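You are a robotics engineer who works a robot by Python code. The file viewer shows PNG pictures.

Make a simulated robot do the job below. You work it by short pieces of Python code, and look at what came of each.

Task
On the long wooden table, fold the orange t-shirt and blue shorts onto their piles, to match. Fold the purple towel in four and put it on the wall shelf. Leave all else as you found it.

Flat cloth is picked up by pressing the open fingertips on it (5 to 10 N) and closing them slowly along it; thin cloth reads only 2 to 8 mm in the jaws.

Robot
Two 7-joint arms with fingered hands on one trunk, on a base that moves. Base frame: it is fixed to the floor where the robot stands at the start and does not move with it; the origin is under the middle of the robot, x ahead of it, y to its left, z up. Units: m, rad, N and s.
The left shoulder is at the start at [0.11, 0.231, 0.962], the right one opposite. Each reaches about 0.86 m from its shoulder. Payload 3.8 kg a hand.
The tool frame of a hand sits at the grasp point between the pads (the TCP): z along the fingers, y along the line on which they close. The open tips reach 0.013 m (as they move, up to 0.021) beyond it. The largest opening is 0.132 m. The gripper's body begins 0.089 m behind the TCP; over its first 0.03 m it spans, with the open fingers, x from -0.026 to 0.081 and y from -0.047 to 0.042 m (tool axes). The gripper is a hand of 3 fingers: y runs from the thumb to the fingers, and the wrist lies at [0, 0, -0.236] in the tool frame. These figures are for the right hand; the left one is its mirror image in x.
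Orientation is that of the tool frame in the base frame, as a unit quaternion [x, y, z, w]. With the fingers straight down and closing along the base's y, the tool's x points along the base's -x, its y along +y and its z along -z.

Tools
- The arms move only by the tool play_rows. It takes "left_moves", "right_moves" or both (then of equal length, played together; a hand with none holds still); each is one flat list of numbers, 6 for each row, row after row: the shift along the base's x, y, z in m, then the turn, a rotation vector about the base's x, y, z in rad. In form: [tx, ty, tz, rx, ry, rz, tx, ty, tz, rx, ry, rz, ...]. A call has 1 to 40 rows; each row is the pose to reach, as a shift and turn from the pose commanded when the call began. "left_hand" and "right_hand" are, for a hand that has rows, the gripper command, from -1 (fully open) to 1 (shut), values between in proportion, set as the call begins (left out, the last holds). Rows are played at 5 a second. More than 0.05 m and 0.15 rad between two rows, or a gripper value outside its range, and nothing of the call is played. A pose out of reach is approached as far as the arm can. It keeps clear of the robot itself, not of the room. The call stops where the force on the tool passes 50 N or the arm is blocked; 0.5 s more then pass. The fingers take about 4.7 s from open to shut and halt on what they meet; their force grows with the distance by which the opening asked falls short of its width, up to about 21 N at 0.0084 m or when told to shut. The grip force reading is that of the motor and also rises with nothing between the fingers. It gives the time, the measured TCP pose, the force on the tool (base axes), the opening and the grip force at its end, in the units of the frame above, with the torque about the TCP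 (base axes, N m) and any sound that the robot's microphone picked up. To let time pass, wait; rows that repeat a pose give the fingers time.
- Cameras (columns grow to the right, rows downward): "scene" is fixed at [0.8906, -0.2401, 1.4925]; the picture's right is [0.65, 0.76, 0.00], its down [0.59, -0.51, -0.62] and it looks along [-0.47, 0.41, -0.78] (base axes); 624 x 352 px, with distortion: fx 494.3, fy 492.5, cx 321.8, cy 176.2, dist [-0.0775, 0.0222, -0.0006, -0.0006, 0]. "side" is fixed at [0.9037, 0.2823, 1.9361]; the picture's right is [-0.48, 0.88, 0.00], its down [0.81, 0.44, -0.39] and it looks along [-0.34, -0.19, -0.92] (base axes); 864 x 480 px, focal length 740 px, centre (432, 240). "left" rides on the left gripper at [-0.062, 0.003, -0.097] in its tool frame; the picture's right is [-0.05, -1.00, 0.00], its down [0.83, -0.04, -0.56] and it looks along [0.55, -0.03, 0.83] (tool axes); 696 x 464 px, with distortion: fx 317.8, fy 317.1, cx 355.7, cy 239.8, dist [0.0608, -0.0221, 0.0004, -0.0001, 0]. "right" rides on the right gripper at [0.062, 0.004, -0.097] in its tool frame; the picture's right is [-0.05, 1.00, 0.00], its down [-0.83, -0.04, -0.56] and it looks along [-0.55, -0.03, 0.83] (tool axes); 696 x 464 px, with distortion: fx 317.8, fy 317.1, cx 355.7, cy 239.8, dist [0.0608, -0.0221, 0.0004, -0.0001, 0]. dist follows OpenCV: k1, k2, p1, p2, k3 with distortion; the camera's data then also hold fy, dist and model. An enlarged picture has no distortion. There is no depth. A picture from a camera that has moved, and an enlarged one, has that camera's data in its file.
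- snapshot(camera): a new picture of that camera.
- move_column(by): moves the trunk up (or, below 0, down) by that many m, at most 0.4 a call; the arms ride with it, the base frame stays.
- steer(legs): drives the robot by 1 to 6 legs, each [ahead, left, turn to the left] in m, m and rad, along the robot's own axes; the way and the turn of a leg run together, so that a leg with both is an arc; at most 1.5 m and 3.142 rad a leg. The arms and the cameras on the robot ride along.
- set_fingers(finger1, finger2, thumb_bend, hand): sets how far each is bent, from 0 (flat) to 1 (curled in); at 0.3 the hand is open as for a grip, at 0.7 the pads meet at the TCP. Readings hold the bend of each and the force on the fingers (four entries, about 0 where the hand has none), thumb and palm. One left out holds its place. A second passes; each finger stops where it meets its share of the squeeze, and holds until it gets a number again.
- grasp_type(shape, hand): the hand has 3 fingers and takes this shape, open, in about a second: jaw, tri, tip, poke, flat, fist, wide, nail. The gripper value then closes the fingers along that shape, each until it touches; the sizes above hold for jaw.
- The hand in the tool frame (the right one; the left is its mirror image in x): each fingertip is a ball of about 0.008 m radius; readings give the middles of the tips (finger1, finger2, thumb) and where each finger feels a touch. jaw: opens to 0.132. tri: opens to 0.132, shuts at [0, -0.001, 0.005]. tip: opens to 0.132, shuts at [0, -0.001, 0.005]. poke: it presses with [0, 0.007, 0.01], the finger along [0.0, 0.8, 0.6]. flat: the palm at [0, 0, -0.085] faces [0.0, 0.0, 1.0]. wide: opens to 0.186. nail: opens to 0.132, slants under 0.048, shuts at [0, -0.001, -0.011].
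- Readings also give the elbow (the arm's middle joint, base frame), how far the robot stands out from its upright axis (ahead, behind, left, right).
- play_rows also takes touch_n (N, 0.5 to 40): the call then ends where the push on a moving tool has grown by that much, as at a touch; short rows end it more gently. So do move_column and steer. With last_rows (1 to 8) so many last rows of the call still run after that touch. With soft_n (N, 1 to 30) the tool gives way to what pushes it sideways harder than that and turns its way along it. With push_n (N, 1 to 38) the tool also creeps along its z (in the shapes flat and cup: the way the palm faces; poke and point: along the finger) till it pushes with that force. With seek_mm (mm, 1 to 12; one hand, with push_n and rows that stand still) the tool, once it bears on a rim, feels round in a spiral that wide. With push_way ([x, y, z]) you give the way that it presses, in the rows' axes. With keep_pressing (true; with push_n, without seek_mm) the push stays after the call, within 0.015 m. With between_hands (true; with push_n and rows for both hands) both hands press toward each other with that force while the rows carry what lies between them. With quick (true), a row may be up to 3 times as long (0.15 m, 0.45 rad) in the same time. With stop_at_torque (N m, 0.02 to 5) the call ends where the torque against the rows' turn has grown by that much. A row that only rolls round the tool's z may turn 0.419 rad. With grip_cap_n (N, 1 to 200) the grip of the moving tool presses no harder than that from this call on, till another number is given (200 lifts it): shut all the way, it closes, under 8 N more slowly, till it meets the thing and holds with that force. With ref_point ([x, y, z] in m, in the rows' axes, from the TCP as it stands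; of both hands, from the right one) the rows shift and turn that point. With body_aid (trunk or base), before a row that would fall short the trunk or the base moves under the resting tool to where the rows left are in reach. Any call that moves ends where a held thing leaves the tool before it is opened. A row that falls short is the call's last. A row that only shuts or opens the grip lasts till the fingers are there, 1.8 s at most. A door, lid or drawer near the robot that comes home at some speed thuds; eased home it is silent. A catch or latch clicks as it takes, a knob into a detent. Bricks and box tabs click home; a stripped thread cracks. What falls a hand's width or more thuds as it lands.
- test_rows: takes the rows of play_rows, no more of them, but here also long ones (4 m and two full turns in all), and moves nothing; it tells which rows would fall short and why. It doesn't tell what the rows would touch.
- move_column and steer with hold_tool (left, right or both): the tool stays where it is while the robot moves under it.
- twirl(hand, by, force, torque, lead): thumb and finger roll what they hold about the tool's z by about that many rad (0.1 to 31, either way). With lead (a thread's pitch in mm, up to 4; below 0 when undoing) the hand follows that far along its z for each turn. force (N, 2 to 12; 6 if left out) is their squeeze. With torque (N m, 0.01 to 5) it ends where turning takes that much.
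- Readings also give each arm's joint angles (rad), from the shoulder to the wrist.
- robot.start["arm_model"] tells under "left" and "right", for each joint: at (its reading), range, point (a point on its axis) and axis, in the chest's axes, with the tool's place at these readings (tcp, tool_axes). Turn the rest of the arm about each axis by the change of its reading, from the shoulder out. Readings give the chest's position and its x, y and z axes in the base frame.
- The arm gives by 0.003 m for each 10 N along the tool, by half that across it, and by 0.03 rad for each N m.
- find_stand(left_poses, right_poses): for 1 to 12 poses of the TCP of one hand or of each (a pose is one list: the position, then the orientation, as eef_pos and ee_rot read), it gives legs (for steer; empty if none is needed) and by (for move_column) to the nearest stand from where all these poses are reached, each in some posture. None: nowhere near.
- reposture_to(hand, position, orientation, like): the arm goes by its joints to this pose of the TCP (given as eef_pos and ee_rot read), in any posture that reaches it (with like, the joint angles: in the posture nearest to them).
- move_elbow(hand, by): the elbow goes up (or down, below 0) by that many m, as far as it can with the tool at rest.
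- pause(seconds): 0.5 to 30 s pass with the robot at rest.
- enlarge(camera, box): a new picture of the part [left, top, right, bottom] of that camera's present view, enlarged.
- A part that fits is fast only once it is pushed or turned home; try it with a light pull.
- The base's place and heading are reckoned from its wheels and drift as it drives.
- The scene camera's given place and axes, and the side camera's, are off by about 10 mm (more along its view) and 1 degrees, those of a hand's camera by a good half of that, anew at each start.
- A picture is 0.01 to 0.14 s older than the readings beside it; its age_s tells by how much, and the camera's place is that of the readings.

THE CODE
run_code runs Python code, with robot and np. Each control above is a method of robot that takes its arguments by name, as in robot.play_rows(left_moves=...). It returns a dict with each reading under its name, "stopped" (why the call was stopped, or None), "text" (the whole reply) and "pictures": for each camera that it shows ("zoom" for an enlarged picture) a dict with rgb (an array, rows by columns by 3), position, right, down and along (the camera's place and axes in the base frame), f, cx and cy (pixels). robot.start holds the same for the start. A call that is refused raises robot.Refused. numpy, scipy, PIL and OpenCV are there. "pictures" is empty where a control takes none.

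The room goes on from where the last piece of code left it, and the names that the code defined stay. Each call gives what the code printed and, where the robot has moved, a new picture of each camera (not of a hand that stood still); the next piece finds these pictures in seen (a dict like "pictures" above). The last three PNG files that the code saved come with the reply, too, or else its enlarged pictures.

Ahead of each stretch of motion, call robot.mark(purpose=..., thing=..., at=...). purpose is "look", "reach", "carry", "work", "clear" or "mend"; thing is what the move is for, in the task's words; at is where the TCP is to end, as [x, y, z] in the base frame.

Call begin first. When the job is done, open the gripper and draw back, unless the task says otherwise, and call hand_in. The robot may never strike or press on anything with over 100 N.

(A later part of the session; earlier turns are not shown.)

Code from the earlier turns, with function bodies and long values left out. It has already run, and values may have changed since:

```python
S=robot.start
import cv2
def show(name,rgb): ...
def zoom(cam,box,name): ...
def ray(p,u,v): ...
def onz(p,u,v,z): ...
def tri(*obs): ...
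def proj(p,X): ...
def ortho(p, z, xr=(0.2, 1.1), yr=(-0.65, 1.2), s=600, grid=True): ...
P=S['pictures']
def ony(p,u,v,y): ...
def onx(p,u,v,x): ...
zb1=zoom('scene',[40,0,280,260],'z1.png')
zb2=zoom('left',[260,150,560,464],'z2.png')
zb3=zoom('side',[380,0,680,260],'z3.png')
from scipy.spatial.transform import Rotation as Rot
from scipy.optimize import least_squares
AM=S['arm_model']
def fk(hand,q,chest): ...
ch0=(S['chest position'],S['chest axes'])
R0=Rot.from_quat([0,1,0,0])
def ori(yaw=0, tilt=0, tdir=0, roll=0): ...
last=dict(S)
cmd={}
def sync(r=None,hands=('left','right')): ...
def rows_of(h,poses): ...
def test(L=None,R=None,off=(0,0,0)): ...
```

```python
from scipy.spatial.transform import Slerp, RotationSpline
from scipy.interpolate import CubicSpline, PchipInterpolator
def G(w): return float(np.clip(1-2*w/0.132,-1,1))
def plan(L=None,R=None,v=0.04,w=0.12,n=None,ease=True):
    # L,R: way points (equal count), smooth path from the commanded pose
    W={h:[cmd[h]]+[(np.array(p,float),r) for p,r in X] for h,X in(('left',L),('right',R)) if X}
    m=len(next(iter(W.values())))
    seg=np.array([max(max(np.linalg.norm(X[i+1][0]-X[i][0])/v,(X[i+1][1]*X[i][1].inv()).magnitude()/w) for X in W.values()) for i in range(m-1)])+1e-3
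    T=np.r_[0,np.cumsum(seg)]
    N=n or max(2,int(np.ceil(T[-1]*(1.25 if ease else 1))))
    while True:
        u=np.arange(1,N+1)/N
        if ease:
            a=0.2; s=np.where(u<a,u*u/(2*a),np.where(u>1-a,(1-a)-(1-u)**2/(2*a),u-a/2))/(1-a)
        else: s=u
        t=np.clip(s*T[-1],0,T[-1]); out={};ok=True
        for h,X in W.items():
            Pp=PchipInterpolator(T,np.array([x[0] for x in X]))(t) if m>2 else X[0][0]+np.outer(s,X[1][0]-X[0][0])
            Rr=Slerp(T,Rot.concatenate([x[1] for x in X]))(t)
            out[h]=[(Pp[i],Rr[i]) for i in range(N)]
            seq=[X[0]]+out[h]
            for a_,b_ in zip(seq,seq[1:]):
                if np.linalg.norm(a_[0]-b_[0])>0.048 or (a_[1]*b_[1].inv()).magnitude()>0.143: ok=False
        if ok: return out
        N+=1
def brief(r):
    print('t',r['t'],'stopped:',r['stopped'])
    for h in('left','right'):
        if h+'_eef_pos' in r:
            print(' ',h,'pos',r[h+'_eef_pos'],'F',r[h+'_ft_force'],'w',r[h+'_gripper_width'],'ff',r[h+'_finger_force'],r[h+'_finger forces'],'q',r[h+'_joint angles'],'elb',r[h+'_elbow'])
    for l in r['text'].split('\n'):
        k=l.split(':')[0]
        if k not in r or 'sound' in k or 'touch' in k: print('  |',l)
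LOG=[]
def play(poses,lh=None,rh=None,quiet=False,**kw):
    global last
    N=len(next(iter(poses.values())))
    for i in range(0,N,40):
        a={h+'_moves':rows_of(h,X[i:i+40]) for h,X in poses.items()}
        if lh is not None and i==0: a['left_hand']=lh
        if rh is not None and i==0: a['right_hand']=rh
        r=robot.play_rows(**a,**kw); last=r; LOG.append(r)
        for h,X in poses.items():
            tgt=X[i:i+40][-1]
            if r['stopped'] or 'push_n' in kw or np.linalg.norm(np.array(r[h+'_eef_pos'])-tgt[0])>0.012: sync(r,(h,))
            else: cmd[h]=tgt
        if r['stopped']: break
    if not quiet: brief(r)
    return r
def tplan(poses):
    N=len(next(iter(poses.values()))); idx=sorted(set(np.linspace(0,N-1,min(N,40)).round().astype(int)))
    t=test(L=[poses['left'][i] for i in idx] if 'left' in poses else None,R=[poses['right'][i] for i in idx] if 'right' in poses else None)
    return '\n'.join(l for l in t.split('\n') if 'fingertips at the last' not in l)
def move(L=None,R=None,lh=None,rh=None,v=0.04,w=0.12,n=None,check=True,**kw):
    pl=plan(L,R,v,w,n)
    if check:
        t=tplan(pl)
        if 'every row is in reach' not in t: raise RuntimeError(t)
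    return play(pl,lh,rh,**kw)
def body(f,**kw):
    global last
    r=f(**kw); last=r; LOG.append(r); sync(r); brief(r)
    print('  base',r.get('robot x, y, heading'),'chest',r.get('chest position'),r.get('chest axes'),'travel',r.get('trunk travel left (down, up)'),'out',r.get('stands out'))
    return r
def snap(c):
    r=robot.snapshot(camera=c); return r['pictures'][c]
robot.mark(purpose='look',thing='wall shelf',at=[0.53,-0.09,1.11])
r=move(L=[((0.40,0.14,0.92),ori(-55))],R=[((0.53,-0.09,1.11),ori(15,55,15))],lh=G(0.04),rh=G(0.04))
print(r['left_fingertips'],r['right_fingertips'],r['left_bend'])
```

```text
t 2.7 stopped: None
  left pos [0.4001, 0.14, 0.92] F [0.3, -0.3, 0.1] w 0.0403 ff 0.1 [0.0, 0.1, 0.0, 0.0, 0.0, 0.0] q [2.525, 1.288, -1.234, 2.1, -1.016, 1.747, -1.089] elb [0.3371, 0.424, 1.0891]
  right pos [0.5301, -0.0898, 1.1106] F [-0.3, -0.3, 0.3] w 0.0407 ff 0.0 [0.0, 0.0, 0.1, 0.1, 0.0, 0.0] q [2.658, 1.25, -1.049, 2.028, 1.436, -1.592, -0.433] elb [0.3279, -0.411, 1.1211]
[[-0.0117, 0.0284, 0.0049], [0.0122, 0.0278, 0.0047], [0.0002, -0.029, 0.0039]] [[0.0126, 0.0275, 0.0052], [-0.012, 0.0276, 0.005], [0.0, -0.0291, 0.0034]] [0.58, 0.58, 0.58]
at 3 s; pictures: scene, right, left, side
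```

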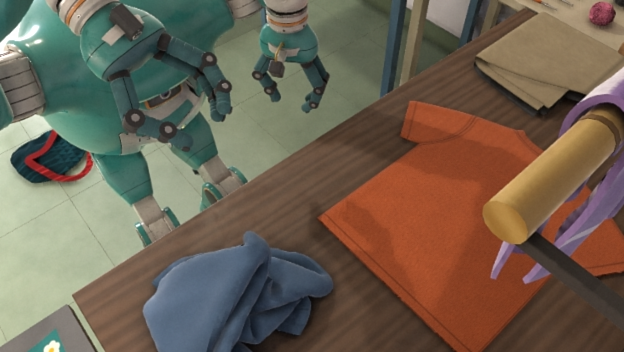

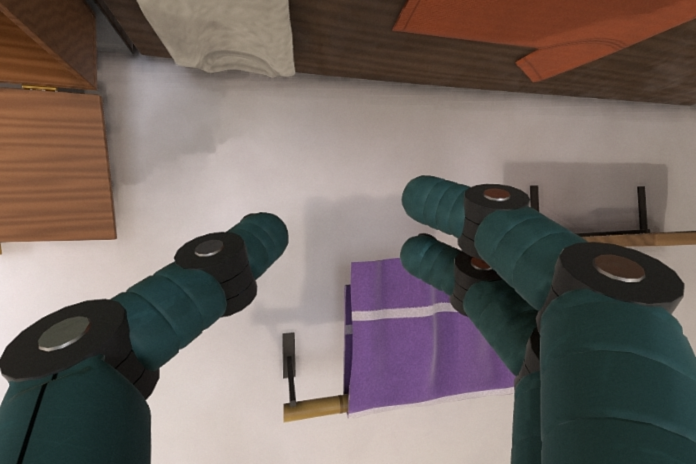

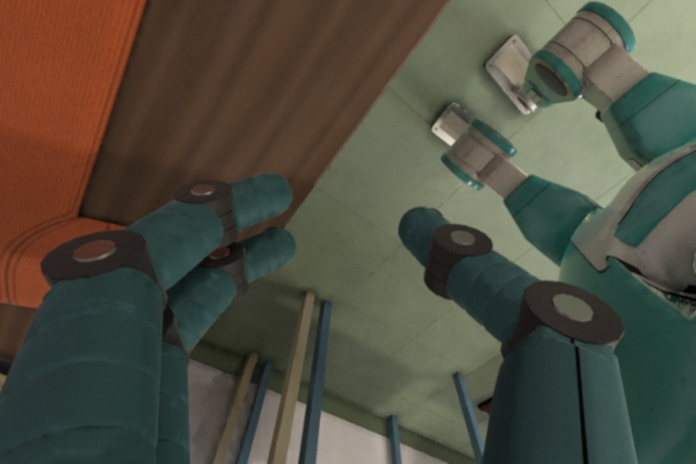

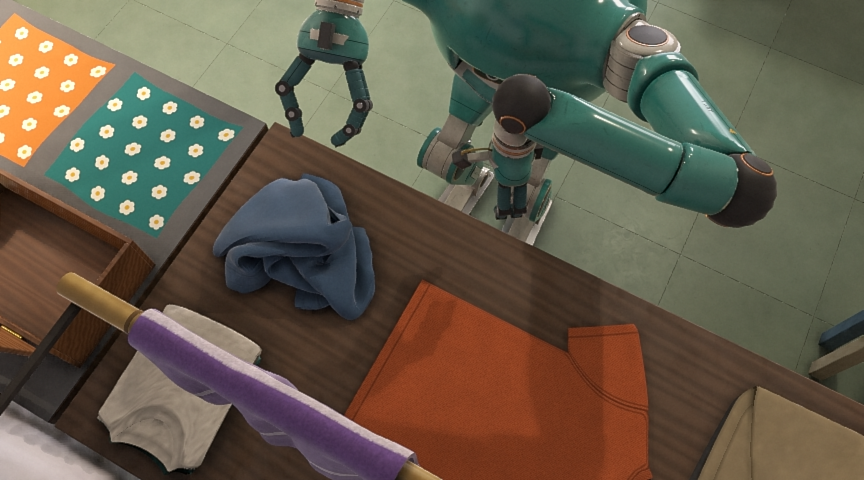

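```python
V={'r1':dict(seen['right']),'l1':dict(seen['left']),'sc1':dict(seen['scene']),'sd1':dict(seen['side'])}
RD={'1':last}
for uv in ((534,186),(642,186),(643,230),(289,335),(289,376),(505,163),(667,165)):
    print(uv,onx(V['r1'],*uv,1.04).round(3))
robot.mark(purpose='reach',thing='orange t-shirt',at=[0.52,0.36,0.92])
r=body(robot.steer,legs=[[0.12,0.22,0]])
```

```text
(534, 186) [1.04  0.455 0.993]
(642, 186) [1.04  0.761 0.994]
(643, 230) [1.04  0.756 1.103]
(289, 335) [ 1.04  -0.106  1.278]
(289, 376) [ 1.04  -0.108  1.353]
(505, 163) [1.04  0.382 0.941]
(667, 165) [1.04  0.844 0.941]
t 5.4 stopped: None
  left pos [0.5215, 0.3599, 0.9203] F [0.0, -0.2, 0.1] w 0.0407 ff 0.0 [0.0, 0.0, 0.1, 0.1, 0.0, 0.0] q [2.525, 1.288, -1.234, 2.1, -1.016, 1.747, -1.089] elb [0.46, 0.6449, 1.0891]
  right pos [0.6505, 0.1296, 1.1104] F [-0.6, 0.0, 0.4] w 0.0407 ff 0.1 [0.1, 0.0, 0.0, 0.1, 0.0, 0.0] q [2.658, 1.251, -1.049, 2.032, 1.435, -1.592, -0.431] elb [0.4482, -0.191, 1.121]
  base [0.1212, 0.2256, -0.002] chest [0.186, 0.2212, 0.9494] [[0.8126, -0.0018, -0.5829], [0.0025, 1.0, 0.0005], [0.5829, -0.0019, 0.8126]] travel [-0.244, 0.238] out [0.56, 0.3, 0.49, 0.48]
at 5 s; pictures: scene, right, left, side
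```

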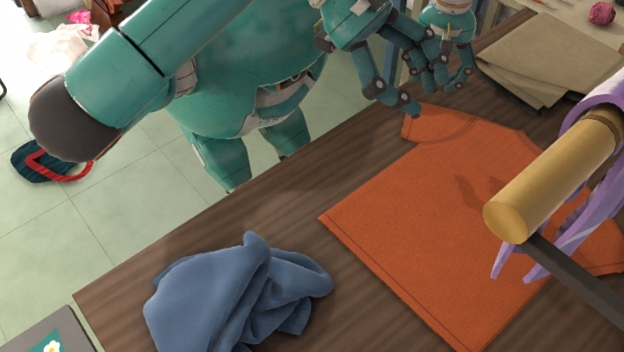

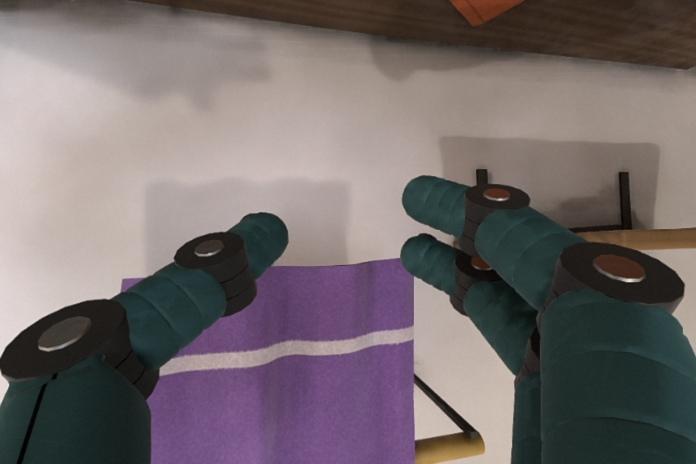

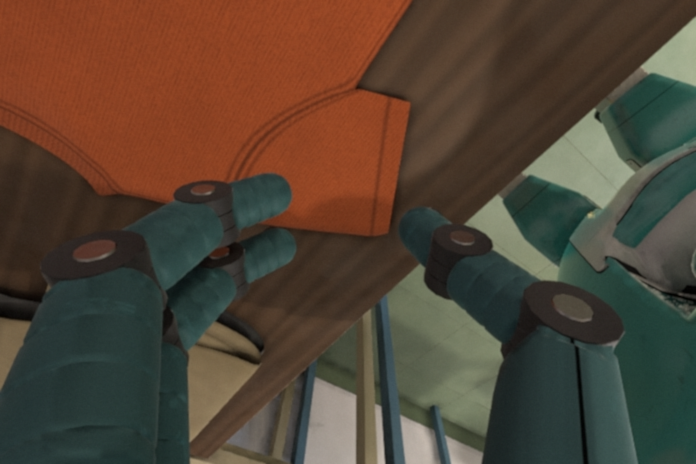

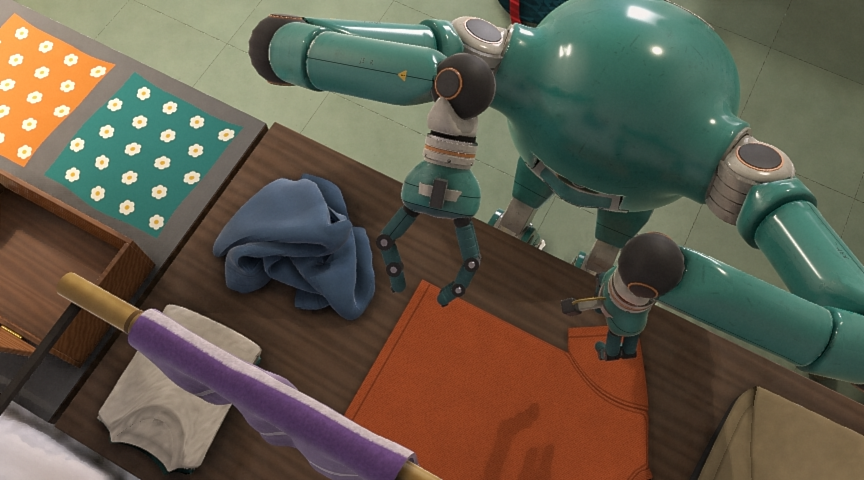

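```python
V.update(r2=dict(seen['right']),l2=dict(seen['left']),sc2=dict(seen['scene']),sd2=dict(seen['side'])); RD['2']=last
print(tri((V['r1'],534,186),(V['r2'],481,169)),tri((V['r1'],642,186),(V['r2'],623,172)))
print('sleeve tip',tri((V['r1'],531,82),(V['r2'],472,26)))
print('near sleeve',tri((V['l1'],79,217),(V['l2'],356,88)))
za=zoom('right',[400,130,696,300],'z1.png')
zb=zoom('right',[380,340,560,464],'z2.png')
show('o1.png',ortho(V['l2'],0.788,xr=(0.38,0.8),yr=(0.2,0.7),s=1500))
```

```text
(array([1.0228, 0.4405, 0.9939]), [0.0029, 0.0029]) (array([1.0144, 0.7265, 0.9982]), [0.0012, 0.0012])
sleeve tip (array([0.9667, 0.3934, 0.7941]), [0.0033, 0.0033])
near sleeve (array([0.5377, 0.3393, 0.7794]), [0.0007, 0.0007])
at 5 s; pictures: z1.png, z2.png, o1.png
```

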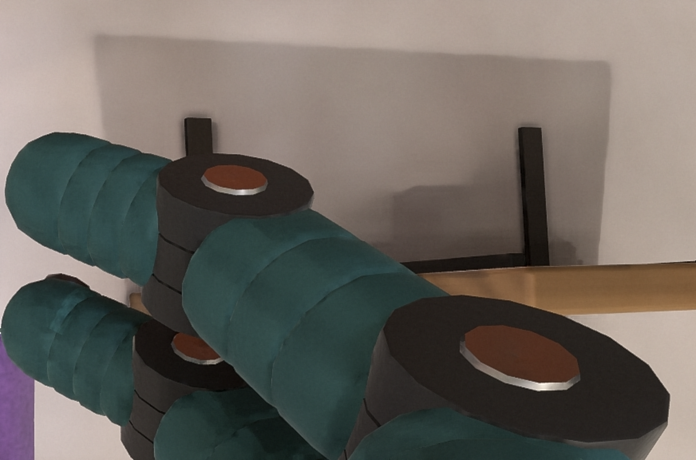

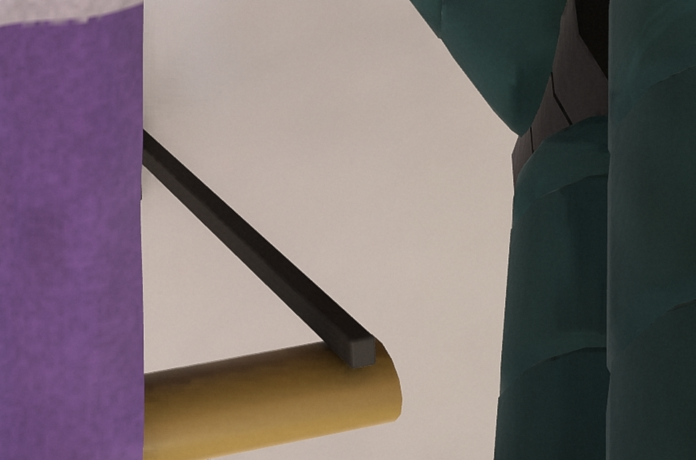

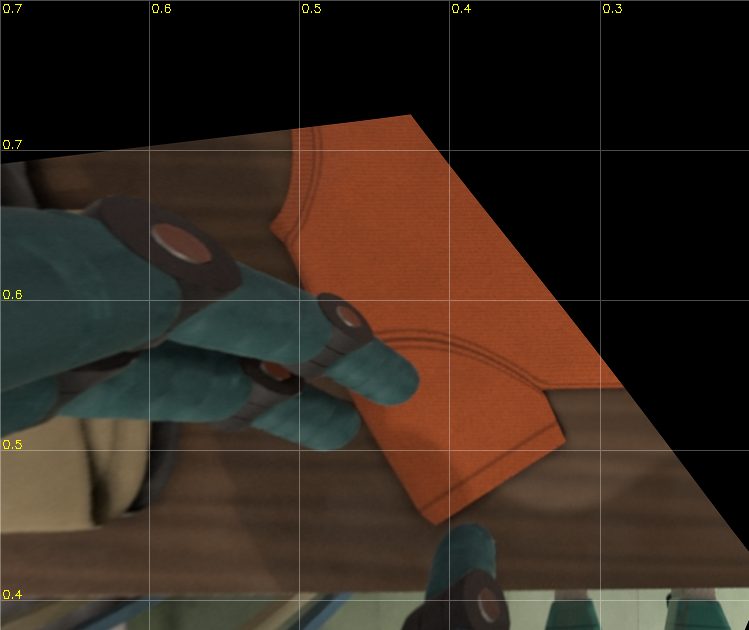

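```python
zc=zoom('scene',[560,10,624,110],'z1.png')
print(ray(za,537,268),ray(za,537,312))
for x in (0.74,0.76,0.78,0.8,0.82): print(x,onx(za,537,267,x).round(3),onx(za,537,312,x).round(3),onx(za,696,262,x).round(3),onx(za,696,311,x).round(3))
print('wall corner',onx(za,131,294,1.02).round(3),onx(za,131,310,1.02).round(3))
print('rail end',onx(zb,400,400,0.86).round(3),onx(zb,380,340,0.86).round(3))
print('towel',[onx(V['r2'],*uv,0.84).round(3) for uv in((122,279),(413,259),(413,440))])
zd=zoom('right',[500,200,696,280],'z2.png')
```

```text
(array([0.5383, 0.1035, 1.1151]), array([ 0.60592218,  0.79544589, -0.01114221])) (array([0.5383, 0.1035, 1.1151]), array([0.60720697, 0.79388841, 0.03226287]))
0.74 [0.74  0.368 1.111] [0.74  0.367 1.126] [0.74  0.439 1.111] [0.74  0.437 1.128]
0.76 [0.76  0.395 1.111] [0.76  0.393 1.127] [0.76  0.472 1.111] [0.76  0.471 1.13 ]
0.78 [0.78  0.421 1.11 ] [0.78  0.42  1.128] [0.78  0.505 1.111] [0.78  0.504 1.131]
0.8 [0.8   0.447 1.11 ] [0.8   0.446 1.129] [0.8   0.539 1.11 ] [0.8   0.537 1.132]
0.82 [0.82  0.473 1.109] [0.82  0.472 1.13 ] [0.82  0.572 1.11 ] [0.82  0.57  1.134]
wall corner [1.02  0.383 1.114] [1.02  0.382 1.125]
rail end [0.86  0.313 1.341] [0.86  0.307 1.323]
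towel [array([ 0.84 , -0.022,  1.134]), array([0.84 , 0.232, 1.13 ]), array([0.84 , 0.223, 1.306])]
at 5 s; pictures: z1.png, z2.png
```

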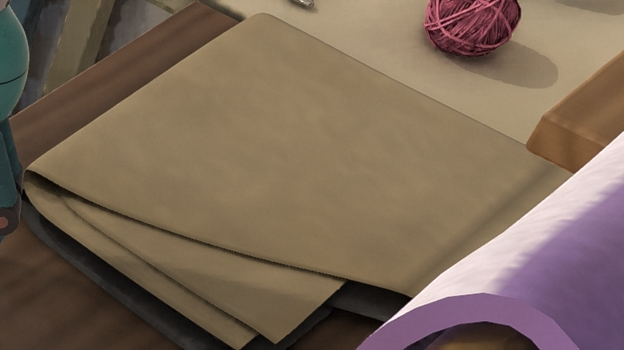

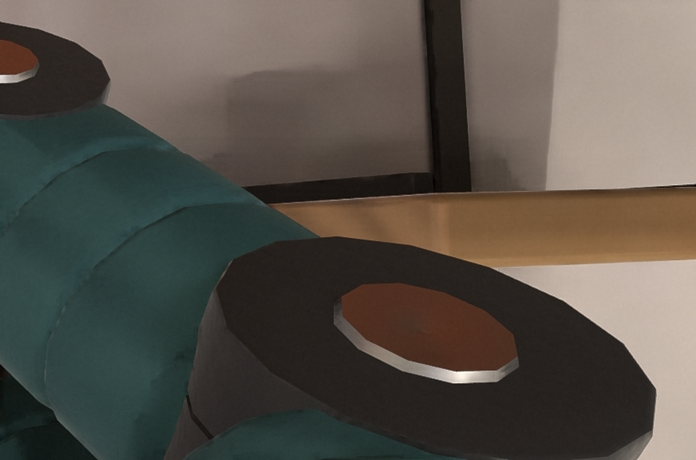

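```python
print('shelf corner',tri((zc,541,116),(za,537,312)),tri((zc,526,147),(za,537,267)))
print('sleeve l2',[onz(V['l2'],*uv,0.783).round(4) for uv in((410,102),(388,236),(356,88),(98,193))])
print('hem l1 edge',[onz(V['l1'],*uv,0.783).round(4) for uv in((79,217),(146,0))])
print('far r1',[onz(V['r1'],*uv,0.783).round(4) for uv in((393,30),(531,82),(517,63),(537,47))])
print('r0',[onz(P['right'],*uv,0.783).round(4) for uv in((521,252),(483,398),(195,160),(289,441))])
ze=zoom('scene',[300,190,380,250],'z1.png'); zf=zoom('side',[400,260,480,320],'z2.png')
```

```text
shelf corner (array([0.7532, 0.3813, 1.124 ]), [0.003, 0.003]) (array([0.7538, 0.3839, 1.1088]), [0.0026, 0.0026])
sleeve l2 [array([0.5044, 0.323 , 0.783 ]), array([0.4448, 0.4139, 0.783 ]), array([0.5386, 0.3386, 0.783 ]), array([0.6512, 0.5239, 0.783 ])]
hem l1 edge [array([0.5356, 0.336 , 0.783 ]), array([0.5394, 0.1574, 0.783 ])]
far r1 [array([0.8825, 0.0662, 0.783 ]), array([0.9913, 0.4125, 0.783 ]), array([0.9332, 0.3299, 0.783 ]), array([0.8857, 0.3296, 0.783 ])]
r0 [array([0.5501, 0.0733, 0.783 ]), array([0.8991, 0.0762, 0.783 ]), array([ 0.3977, -0.3195,  0.783 ]), array([ 1.0372, -0.3251,  0.783 ])]
at 5 s; pictures: z1.png, z2.png
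```

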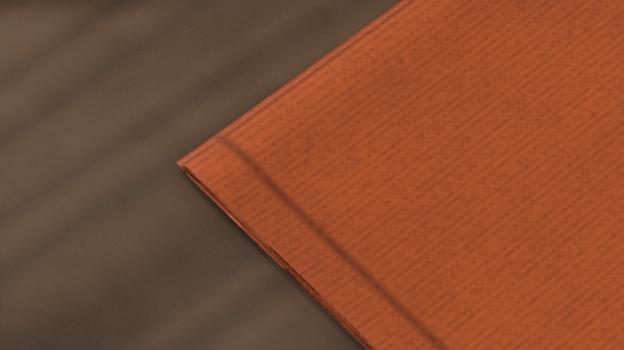

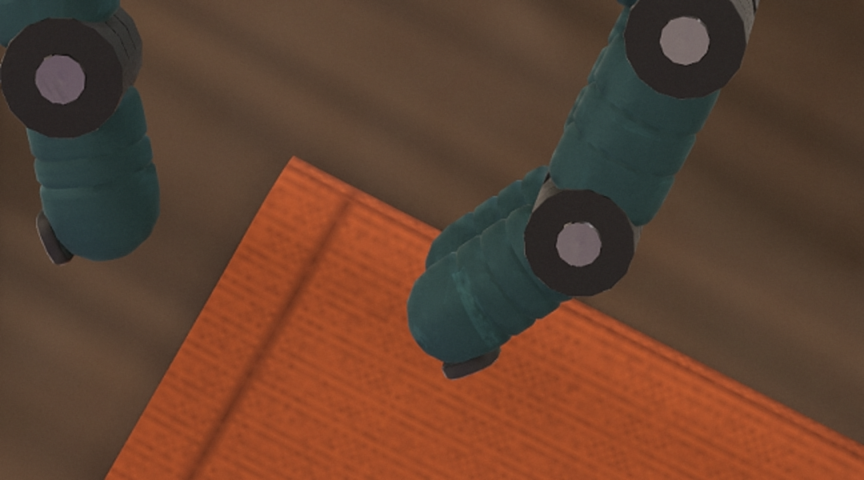

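```python
def crops(items,name,half=16,sc=7,cols=6):
    tiles=[]
    for lab,p,u,v in items:
        M=np.array([[sc,0,half*sc-u*sc],[0,sc,half*sc-v*sc]],float)
        t=cv2.warpAffine(np.ascontiguousarray(p['rgb']),M,(2*half*sc,2*half*sc),flags=cv2.INTER_CUBIC)
        t=np.clip(t.astype(float)*1.4,0,255).astype(np.uint8)
        c=half*sc
        for d in (-1,1):
            cv2.line(t,(c+d*6,c),(c+d*20,c),(0,255,255),1);cv2.line(t,(c,c+d*6),(c,c+d*20),(0,255,255),1)
        cv2.putText(t,f'{lab} {u:.0f},{v:.0f}',(3,14),0,0.45,(255,255,0),1); tiles.append(t)
    while len(tiles)%cols: tiles.append(np.zeros_like(tiles[0]))
    show(name,np.vstack([np.hstack(tiles[i:i+cols]) for i in range(0,len(tiles),cols)]))
V.update(sc0=P['scene'],sd0=P['side'],r0=P['right'],l0=P['left'])
OBS={'A':[('sd0',275,123),('sc0',72,294),('r0',195,160)],
'B':[('sd0',423,280),('sc0',319,217),('r0',521,252)],
'C':[('r0',483,398),('r1',393,30)],
'D':[('sd0',636,324),('sc0',410,100),('l2',388,236)],
'E':[('sd0',568,327),('sc0',401,136),('l2',410,102)],
'F':[('sd0',568,350),('sc0',420,143),('l1',79,217),('l2',356,88)],
'G':[('sd0',652,477),('sc0',523,130),('l2',98,193)],
'H':[('r1',531,82),('r2',472,26)],
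'I':[('r1',517,63),('sc0',596,276)],
'K':[('sd0',56,425),('r0',289,441),('r1',141,55)],
'M':[('sd0',66,283),('sc0',505,222),('r1',284,413)]}
crops([(k+' '+vn,V[vn],u,v) for k,o in OBS.items() for vn,u,v in o],'c.png')
```

```text
at 5 s; pictures: c.png
```

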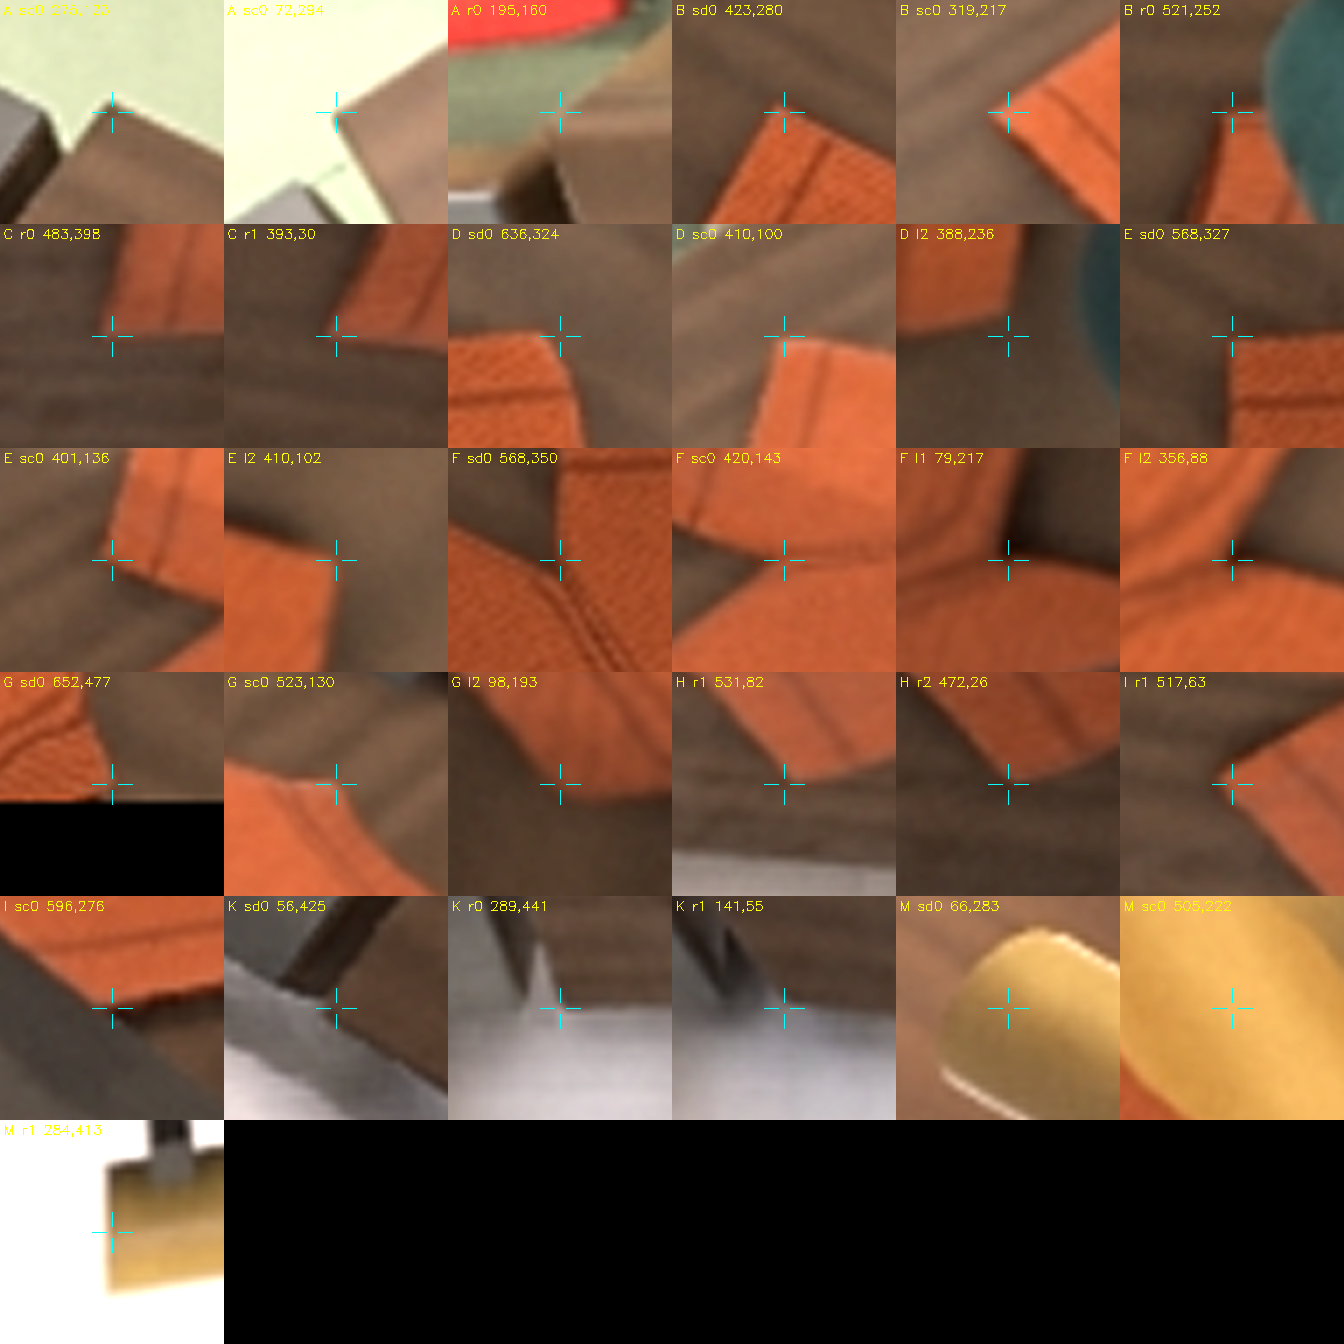

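```python
OBS={'A':[('sd0',274.3,121.3),('sc0',71.5,294.5),('r0',193.5,162.5)],
'B':[('sd0',422.3,278.8),('sc0',316,216.7),('r0',520.2,251.8)],
'C':[('r0',482,398),('r1',392,30.2)],
'D':[('sd0',634,323.6),('sc0',409.3,100.3),('l2',388,234)],
'E':[('sd0',567.7,327.3),('sc0',400.3,136),('l2',410,101.5)],
'F':[('sd0',567.5,351.5),('sc0',419.5,143),('l1',78,216),('l2',355.5,88)],
'G':[('sd0',651.7,477),('sc0',522.7,130),('l2',97.5,194)],
'H':[('r1',531,81.5),('r2',471.5,25.5)],
'K':[('sd0',55,424),('r0',288.5,441),('r1',140,55)],
'M':[('sd0',61.5,281.5),('sc0',504,222),('r1',283.3,412.5)]}
V.update(zc=zc,za=za,zf=zf)
OBS['L1']=[('zc',541,116),('za',537,312)]; OBS['L2']=[('zc',526,147),('za',537,267)]
OBS['N1']=[('r1',534,186),('r2',481,169)];OBS['N2']=[('r1',642,186),('r2',623,172)]
def tips(r,h): return np.array(r[h+'_eef_pos'])+Rot.from_quat(r[h+'_ee_rot']).apply(r[h+'_fingertips'])
KNOWN=[('zf',100,205,tips(RD['2'],'right')[2]),('zf',462,312,tips(RD['2'],'right')[1])]
CAMOF=lambda vn:{'zc':'scene','za':'right','zf':'side'}.get(vn) or {'sc':'scene','sd':'side'}.get(vn[:2]) or {'r':'right','l':'left'}[vn[0]]
CAL={c:np.zeros(6) for c in('scene','side','left','right')}
def corr(p,c,cal=None,ex=None):
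    d=(cal or CAL)[c]; A=np.array([p['right'],p['down'],p['along']],float).T
    A2=A@Rot.from_rotvec(d[3:]).as_matrix(); pos=np.array(p['position'])+A@d[:3]
    if ex is not None: A2=Rot.from_rotvec(ex[3:]).as_matrix()@A2; pos=pos+ex[:3]
    q=dict(p); q.update(position=pos,right=A2[:,0],down=A2[:,1],along=A2[:,2]); return q
ZT={'A':0,'K':0,**{k:0.004 for k in 'BCDEFGH'}}
def BA(ztab=None):
    names=list(OBS); X0=[tri(*[(V[v],u,w) for v,u,w in OBS[k]])[0] for k in names]
    hv=sorted({('r2' if v=='za' else v) for o in OBS.values() for v,_,_ in o if CAMOF(v) in('left','right')})
    cams=list(CAL)
    def un(x):
        cal={c:x[6*i:6*i+6] for i,c in enumerate(cams)}; ex={v:x[24+6*i:30+6*i] for i,v in enumerate(hv)}
        o=24+6*len(hv); return cal,ex,x[o],x[o+1:].reshape(-1,3)
    def res(x):
        cal,ex,zt,X=un(x); R=[]
        for k,Xk in zip(names,X):
            for v,u,w in OBS[k]:
                p=corr(V[v],CAMOF(v),cal,ex.get('r2' if v=='za' else v)); s=max(0.8,p['f']/900)
                R+=list((proj(p,Xk)[0]-[u,w])/s)
            if k in ZT: R.append((Xk[2]-zt-ZT[k])/0.001)
        for v,u,w,Xk in KNOWN:
            p=corr(V[v],CAMOF(v),cal); R+=list((proj(p,Xk)[0]-[u,w])/(p['f']*0.004))
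        for c in cams:
            s=(1 if c in('scene','side') else 0.55); R+=list(cal[c][:3]/(np.array([.007,.007,.012])*s))+list(cal[c][3:]/(0.011*s))
        for v in hv: R+=list(ex[v][:3]/0.0025)+list(ex[v][3:]/0.004)
        if ztab: R.append((zt-ztab)/0.0015)
        return np.array(R)
    x0=np.r_[np.zeros(24+6*len(hv)),0.785,np.ravel(X0)]
    s=least_squares(res,x0,loss='soft_l1',f_scale=2); cal,ex,zt,X=un(s.x)
    CAL.update(cal); print('cost',s.cost,'zt',zt)
    for c in cams: print(c,(cal[c][:3]*1000).round(1),np.degrees(cal[c][3:]).round(2))
    for v in hv: print(v,(ex[v][:3]*1000).round(1),np.degrees(ex[v][3:]).round(2))
    for k,Xk in zip(names,X): print(k,Xk.round(4))
    return dict(zip(names,X))
PT=BA()
print(proj(V['r2'],tips(RD['2'],'right')),proj(V['l2'],tips(RD['2'],'left')),proj(zf,tips(RD['2'],'right')))
```

```text
cost 10.673052025239635 zt 0.7843638794380245
scene [-1.1  2.8 -5.4] [ 0.04  0.72 -0.11]
side [ 0.7 -2.7 -1.6] [ 0.13 -0.13  0.16]
left [  4.6  -1.9 -10.7] [0.11 0.02 0.19]
right [ 0.8 -1.4  6.1] [ 0.22  0.05 -0.14]
l1 [ 0.2 -0.1 -0. ] [-0.01 -0.01 -0.01]
l2 [-0.7 -2.1  0.6] [-0.07  0.02 -0.05]
r0 [-0.2 -1.5  0.2] [-0.09  0.11 -0.04]
r1 [-1.   2.  -0.2] [0.01 0.07 0.07]
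r2 [ 1.7  0.1 -0.3] [-0.05 -0.09  0.06]
A [ 0.3986 -0.3199  0.7841]
B [0.5395 0.0638 0.7883]
C [0.8729 0.0644 0.7884]
D [0.4454 0.402  0.7884]
E [0.5038 0.3112 0.7887]
F [0.5388 0.3273 0.7884]
G [0.653  0.5149 0.7882]
H [0.9707 0.3959 0.7885]
K [ 1.0141 -0.3202  0.7843]
M [ 0.8617 -0.1132  1.3248]
L1 [0.7621 0.3899 1.1233]
L2 [0.7631 0.3925 1.1076]
N1 [1.0152 0.4346 0.9916]
N2 [0.993  0.6953 0.9985]
[[431.89282837 191.72646409]
 [427.19968636 249.12354595]
 [277.49667705 232.01331014]] [[275.60002922 194.92738417]
 [282.63339952 250.96962466]
 [433.75675281 232.4577492 ]] [[458.59222021 235.56234018]
 [439.666106   277.69062618]
 [ 79.99623461 161.05422219]]
at 5 s; pictures: none, as the robot has not moved
```

```python
def cam(c,p=None): return corr(p or seen[c],c)
robot.mark(purpose='reach',thing='orange t-shirt',at=[0.568,0.086,0.83])
r=move(L=[((0.495,0.385,0.83),ori(-57))],R=[((0.568,0.086,0.83),ori(-90))])
```

```text
t 9.8 stopped: None
  left pos [0.4952, 0.3857, 0.8298] F [0.1, 0.0, 0.2] w 0.0407 ff 0.1 [0.1, 0.1, 0.0, 0.0, 0.1, 0.1] q [2.361, 1.41, -1.293, 2.365, -1.164, 1.569, -1.072] elb [0.444, 0.6811, 1.055]
  right pos [0.5691, 0.0866, 0.8304] F [0.0, 0.2, -0.4] w 0.0407 ff 0.0 [0.0, 0.0, 0.0, 0.0, 0.0, 0.0] q [2.302, 1.236, -1.283, 2.075, 1.888, -1.627, 1.374] elb [0.4829, -0.1988, 1.0401]
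at 10 s; pictures: scene, right, left, side
```

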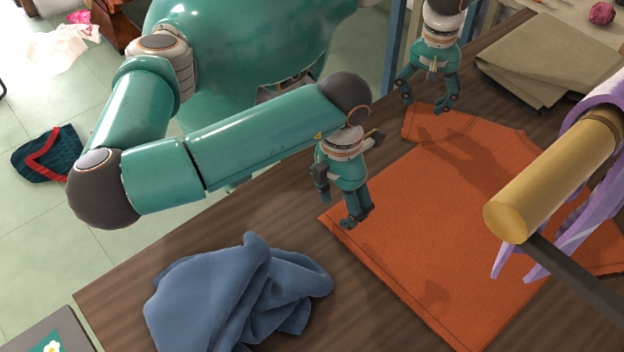

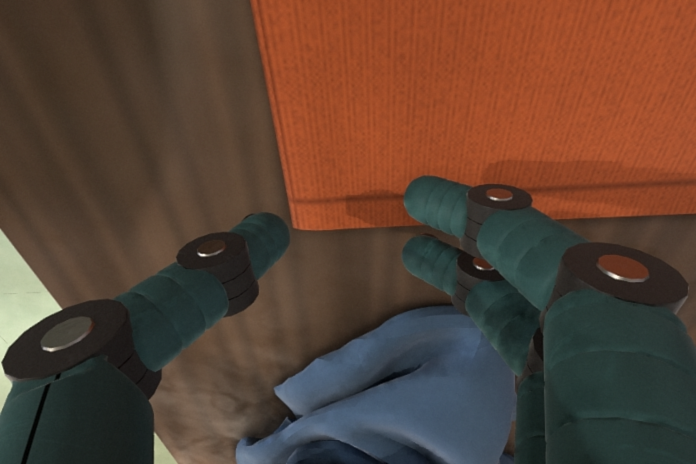

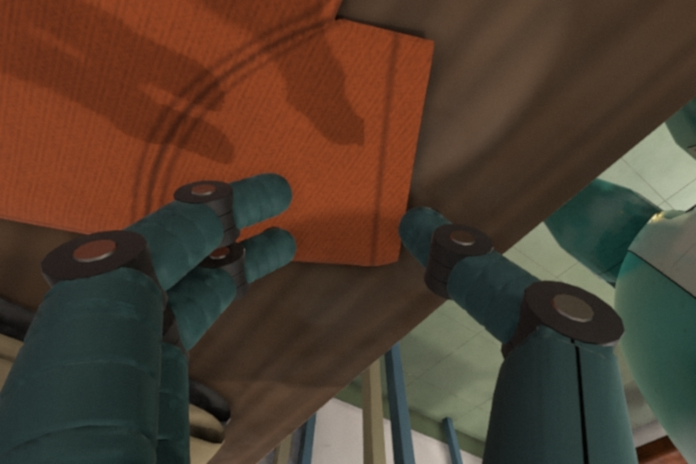

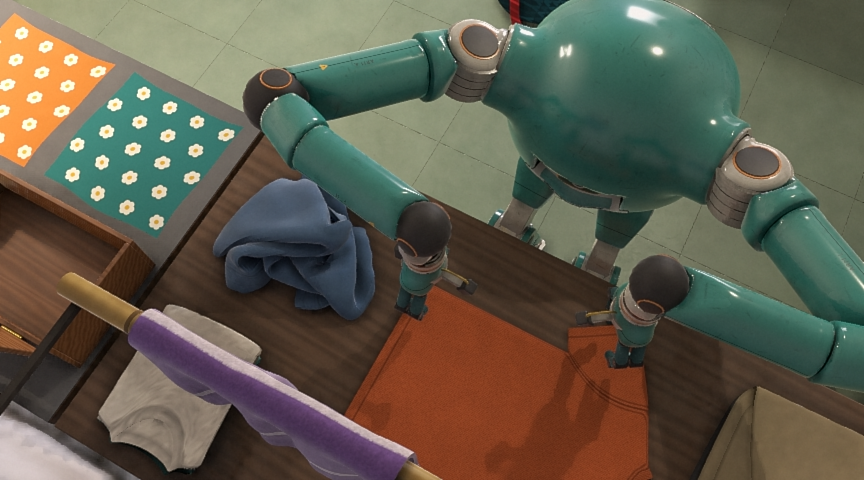

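```python
V.update(r3=dict(seen['right']),l3=dict(seen['left'])); RD['3']=last
zr=zoom('right',[230,160,470,320],'z1.png'); zl=zoom('left',[220,160,460,320],'z2.png')
for z,h in((zr,'right'),(zl,'left')):
    print(h,z['f'],proj(z,tips(last,h)).round(1),proj(cam(h,z),tips(last,h)).round(1), z['f']*0.008/np.linalg.norm(tips(last,h)-z['position'],axis=1))
print('B',onz(V['r3'],295,230,0.788),onz(cam('right'),295,230,0.788))
for uv in((433,41),(398,263),(336,18)): print(onz(V['l3'],*uv,0.788),onz(cam('left'),*uv,0.788))
```

```text
right 914.5 [[581.9  92.7]
 [568.6 256.8]
 [141.  207.7]] [[586.7 100.7]
 [571.9 272.6]
 [121.4 220.3]] [62.71224471 56.74901587 59.52999691]
left 915.0 [[161.3 100.9]
 [181.2 262.2]
 [615.  208.4]] [[146.3 129.5]
 [166.5 275.3]
 [563.4 225.2]] [63.47927991 57.54341276 60.18824109]
B [0.53640972 0.06380597 0.788     ] [0.53884843 0.06566473 0.788     ]
[0.50571043 0.32345644 0.788     ] [0.50484761 0.31358695 0.788     ]
[0.44981429 0.40869693 0.788     ] [0.44609831 0.40374449 0.788     ]
[0.53790277 0.33845707 0.788     ] [0.53892242 0.32936313 0.788     ]
at 10 s; pictures: z1.png, z2.png
```

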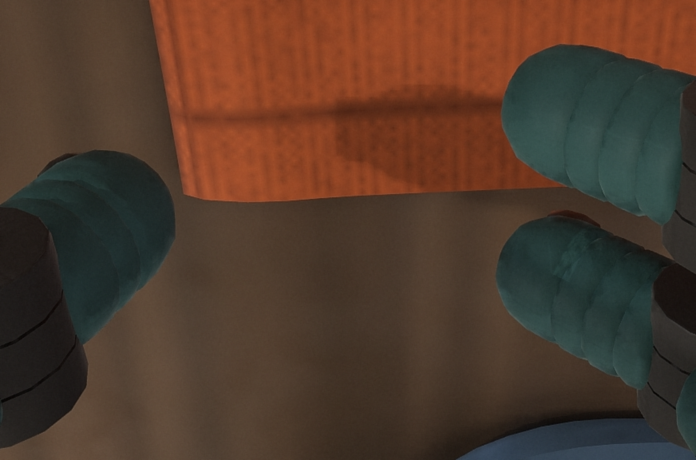

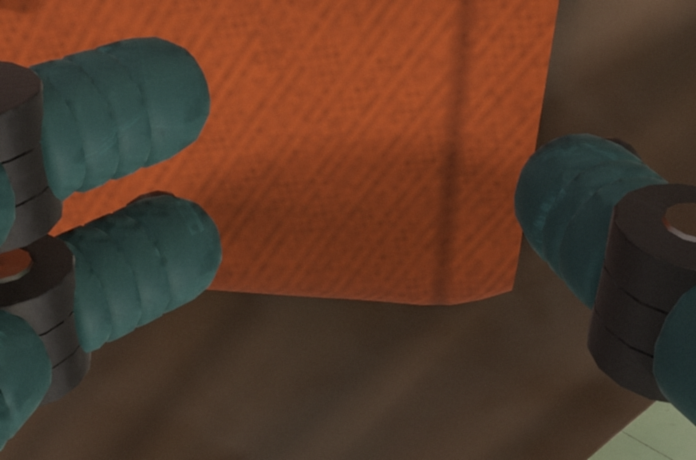

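```python
V.update(rz=zr,lz=zl)
tr,tl=tips(last,'right'),tips(last,'left')
KNOWN=[('zf',100,205,tips(RD['2'],'right')[2]),('zf',462,312,tips(RD['2'],'right')[1])]
K2=[('rz',566,108,tr[0]),('rz',555,273,tr[1]),('rz',114,211,tr[2]),('lz',146,102,tl[0]),('lz',163,253,tl[1]),('lz',576,195,tl[2])]
KNOWN+=K2
OBS['B'].append(('r3',294,229.5)); OBS['E'].append(('l3',433,41)); OBS['D'].append(('l3',398,262)); OBS['F'].append(('l3',336,18))
PT=BA()
for v,u,w,X in K2: print(v,(proj(cam(CAMOF(v),V[v]),X)[0]-[u,w]).round(1))
print('B',onz(cam('right'),294,229.5,0.788))
for uv in((433,41),(398,262),(336,18)): print(onz(cam('left'),*uv,0.788))
```

```text
cost 17.971515273678413 zt 0.7822225040369721
scene [ 0.4  1.7 -8.8] [ 0.03  0.67 -0.14]
side [ 1.4 -2.3 -8.7] [ 0.14 -0.05  0.14]
left [ 3.8  1.6 -7.4] [0.13 0.01 0.31]
right [ 2.6 -1.3  3.2] [ 0.24  0.02 -0.24]
l1 [ 0.2 -0.4 -0.4] [-0.03 -0.   -0.01]
l2 [ 0.  -2.2  0.6] [-0.04 -0.03 -0.02]
l3 [ 0.3 -2.1  1.6] [-0.04 -0.   -0.01]
r0 [-1.1 -1.9 -1. ] [-0.12  0.2  -0.13]
r1 [-0.7  1.7 -0.3] [0.06 0.05 0.09]
r2 [ 1.9  0.4 -0.2] [-0.02 -0.1   0.07]
r3 [-0.6  0.7 -0.2] [ 0.02  0.01 -0.01]
A [ 0.3967 -0.3208  0.7821]
B [0.5384 0.0659 0.7863]
C [0.8732 0.0661 0.7862]
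D [0.4433 0.4067 0.7863]
E [0.5023 0.3154 0.7865]
F [0.5371 0.3314 0.7861]
G [0.6524 0.5202 0.786 ]
H [0.9706 0.3987 0.7864]
K [ 1.0161 -0.3211  0.7821]
M [ 0.8633 -0.1123  1.3274]
L1 [0.7622 0.3953 1.1234]
L2 [0.7633 0.398  1.1074]
N1 [1.0139 0.4369 0.9911]
N2 [0.9922 0.6992 0.9976]
rz [ 0.8 -4. ]
rz [-0.7 -1.5]
rz [0.3 8.7]
lz [-0.8 -2. ]
lz [ 3.3 -0.6]
lz [-2.4  4. ]
B [0.53948664 0.06593439 0.788     ]
[0.50266818 0.31792032 0.788     ]
[0.44489069 0.40713745 0.788     ]
[0.53658967 0.33354555 0.788     ]
at 10 s; pictures: none, as the robot has not moved
```

```python
def still(hs,n): return {h:[cmd[h]]*n for h in hs}
def press(hs,N=6,n=5,**kw): return play(still(hs,n),push_n=N,**kw)
def close_sweep(spec,N=6,extra=3,**kw):
    # spec: hand -> (opening, fraction of the half opening that the TCP shifts along the tool's y)
    n=int(np.ceil(max(w for w,_ in spec.values())/0.0056))+extra; poses={}
    for h,(w,f) in spec.items():
        p,r=cmd[h]; y=r.apply([0,1,0]); y[2]=0; y/=np.linalg.norm(y)
        poses[h]=[(p+y*f*min(w/2,0.0028*(i+1)),r) for i in range(n)]
    return play(poses,lh=1 if 'left' in spec else None,rh=1 if 'right' in spec else None,push_n=N,**kw)
robot.mark(purpose='reach',thing='orange t-shirt',at=[0.564,0.086,0.798])
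r=move(L=[((0.494,0.384,0.803),ori(-57))],R=[((0.563,0.087,0.803),ori(-90))],rh=G(0.034),v=0.012)
r=press(('left','right'),6,5)
```

```text
t 10.9 stopped: None
  left pos [0.4944, 0.3852, 0.8027] F [-0.1, 0.0, 0.1] w 0.0407 ff 0.1 [0.1, 0.0, 0.1, 0.0, 0.2, 0.1] q [2.3, 1.401, -1.318, 2.398, -1.241, 1.527, -1.051] elb [0.4492, 0.681, 1.0431]
  right pos [0.564, 0.0878, 0.8022] F [-0.1, -0.1, -0.1] w 0.0328 ff 0.0 [0.0, 0.1, 0.0, 0.0, 0.0, 0.0] q [2.25, 1.232, -1.302, 2.122, 1.833, -1.581, 1.4] elb [0.486, -0.201, 1.0271]
t 12.4 stopped: None
  left pos [0.4947, 0.3847, 0.7946] F [0.5, 0.5, 4.4] w 0.0407 ff 0.1 [0.0, 0.1, 0.0, 0.0, 0.0, 0.0] q [2.281, 1.396, -1.325, 2.407, -1.271, 1.515, -1.042] elb [0.4512, 0.6811, 1.039]
  right pos [0.5639, 0.0884, 0.7982] F [0.6, -1.3, 6.0] w 0.0342 ff 0.0 [0.0, 0.1, 0.0, 0.1, 0.0, 0.0] q [2.243, 1.23, -1.306, 2.129, 1.819, -1.573, 1.408] elb [0.486, -0.2009, 1.0252]
at 12 s; pictures: scene, right, left, side
```

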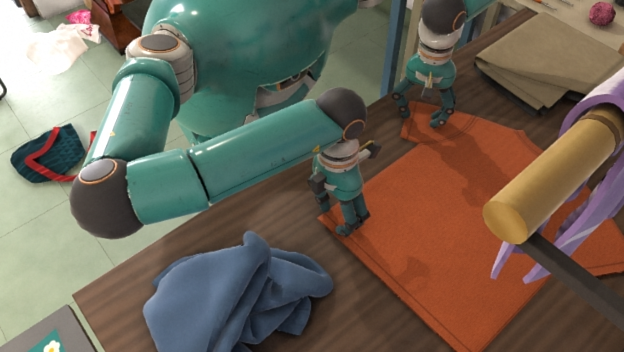

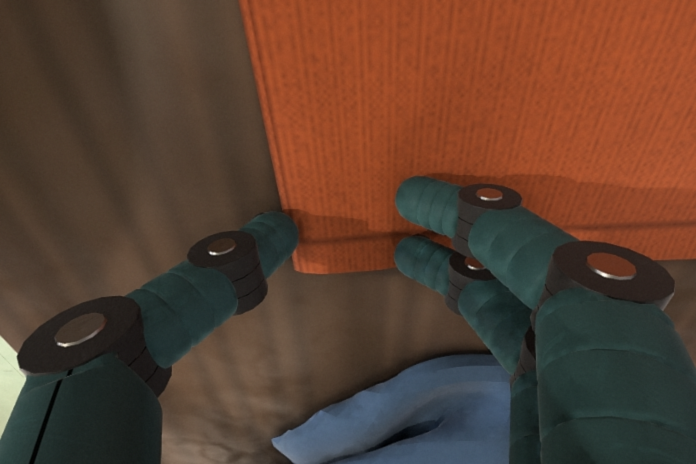

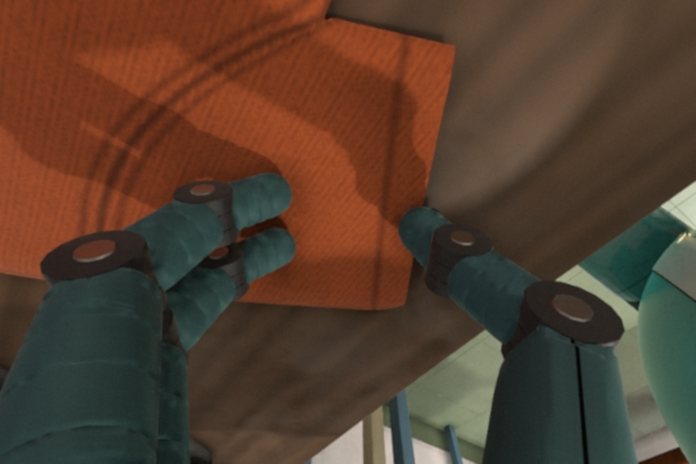

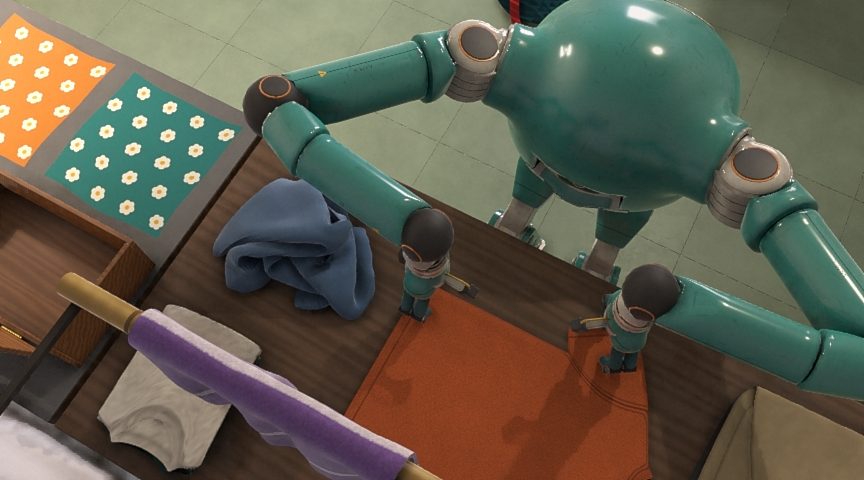

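```python
def close_sweep(spec,N=6,extra=3,roll={},**kw):
    n=int(np.ceil(max(w for w,_ in spec.values())/0.0056))+extra; poses={}
    for h,(w,f) in spec.items():
        p,r=cmd[h]; y=r.apply([0,1,0]); y[2]=0; y/=np.linalg.norm(y)
        poses[h]=[(p+y*f*min(w/2,0.0028*(i+1)),r*Rot.from_euler('x',roll.get(h,0),degrees=True)) for i in range(n)]
    return play(poses,lh=1 if 'left' in spec else None,rh=1 if 'right' in spec else None,push_n=N,**kw)
robot.mark(purpose='work',thing='orange t-shirt',at=[0.58,0.088,0.798])
r=close_sweep({'left':(0.04,1),'right':(0.034,1)},N=7,roll={'left':-2.5,'right':-3})
print(r['text'])
```

```text
t 15.1 stopped: None
  left pos [0.5113, 0.3947, 0.7945] F [0.1, 0.1, 5.8] w 0.0 ff 21.2 [0.1, 0.1, 0.0, 0.0, 0.0, 0.0] q [2.272, 1.408, -1.328, 2.381, -1.311, 1.539, -1.084] elb [0.449, 0.6839, 1.0368]
  right pos [0.5813, 0.0886, 0.7988] F [1.1, 0.1, 5.1] w 0.0 ff 21.1 [0.2, 0.0, 0.0, 0.1, 0.1, 0.1] q [2.239, 1.223, -1.306, 2.105, 1.768, -1.569, 1.395] elb [0.4881, -0.2, 1.024]
t: 15.1
left_eef_pos: [0.5113, 0.3947, 0.7945]
left_ee_rot: [0.478, 0.878, 0.018, 0.011]
left_ft_force: [0.1, 0.1, 5.8]
left_mean force: [0.42, 0.36, 7.3]
left_ft_torque: [-0.05, 0.08, 0.01]
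left_gripper_width: 0.0
left_finger_force: 21.2
left_shape: jaw
left_bend: [0.72, 0.72, 0.68]
left_finger forces: [0.1, 0.1, 0.0, 0.0, 0.0, 0.0]
left_fingertips: [[-0.0115, 0.0024, 0.0048], [0.012, 0.0034, 0.0036], [0.0001, -0.0112, 0.0033]]
left_joint angles: [2.272, 1.408, -1.328, 2.381, -1.311, 1.539, -1.084]
left_elbow: [0.449, 0.6839, 1.0368]
right_eef_pos: [0.5813, 0.0886, 0.7988]
right_ee_rot: [0.709, 0.705, 0.02, 0.017]
right_ft_force: [1.1, 0.1, 5.1]
right_mean force: [0.71, 0.11, 6.6]
right_ft_torque: [-0.05, -0.02, 0.0]
right_gripper_width: 0.0
right_finger_force: 21.1
right_shape: jaw
right_bend: [0.71, 0.71, 0.7]
right_finger forces: [0.2, 0.0, 0.0, 0.1, 0.1, 0.1]
right_fingertips: [[0.0118, 0.0043, 0.0041], [-0.0123, 0.005, 0.0047], [0.0001, -0.0073, 0.0047]]
right_joint angles: [2.239, 1.223, -1.306, 2.105, 1.768, -1.569, 1.395]
right_elbow: [0.4881, -0.2, 1.024]
left joints allow a turn about the tool's z of: [1.92, -4.014]
right joints allow a turn about the tool's z of: [1.571, -4.363]
trunk travel left (down, up): [-0.244, 0.238]
robot x, y, heading: [0.1214, 0.2259, -0.002]
stands out: [0.5, 0.3, 0.53, 0.48]
chest position: [0.1864, 0.2218, 0.9494]
chest axes: [[0.8125, -0.002, -0.5829], [0.0025, 1.0, 0.0], [0.5829, -0.0015, 0.8125]]
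at 15 s; pictures: scene, right, left, side
```

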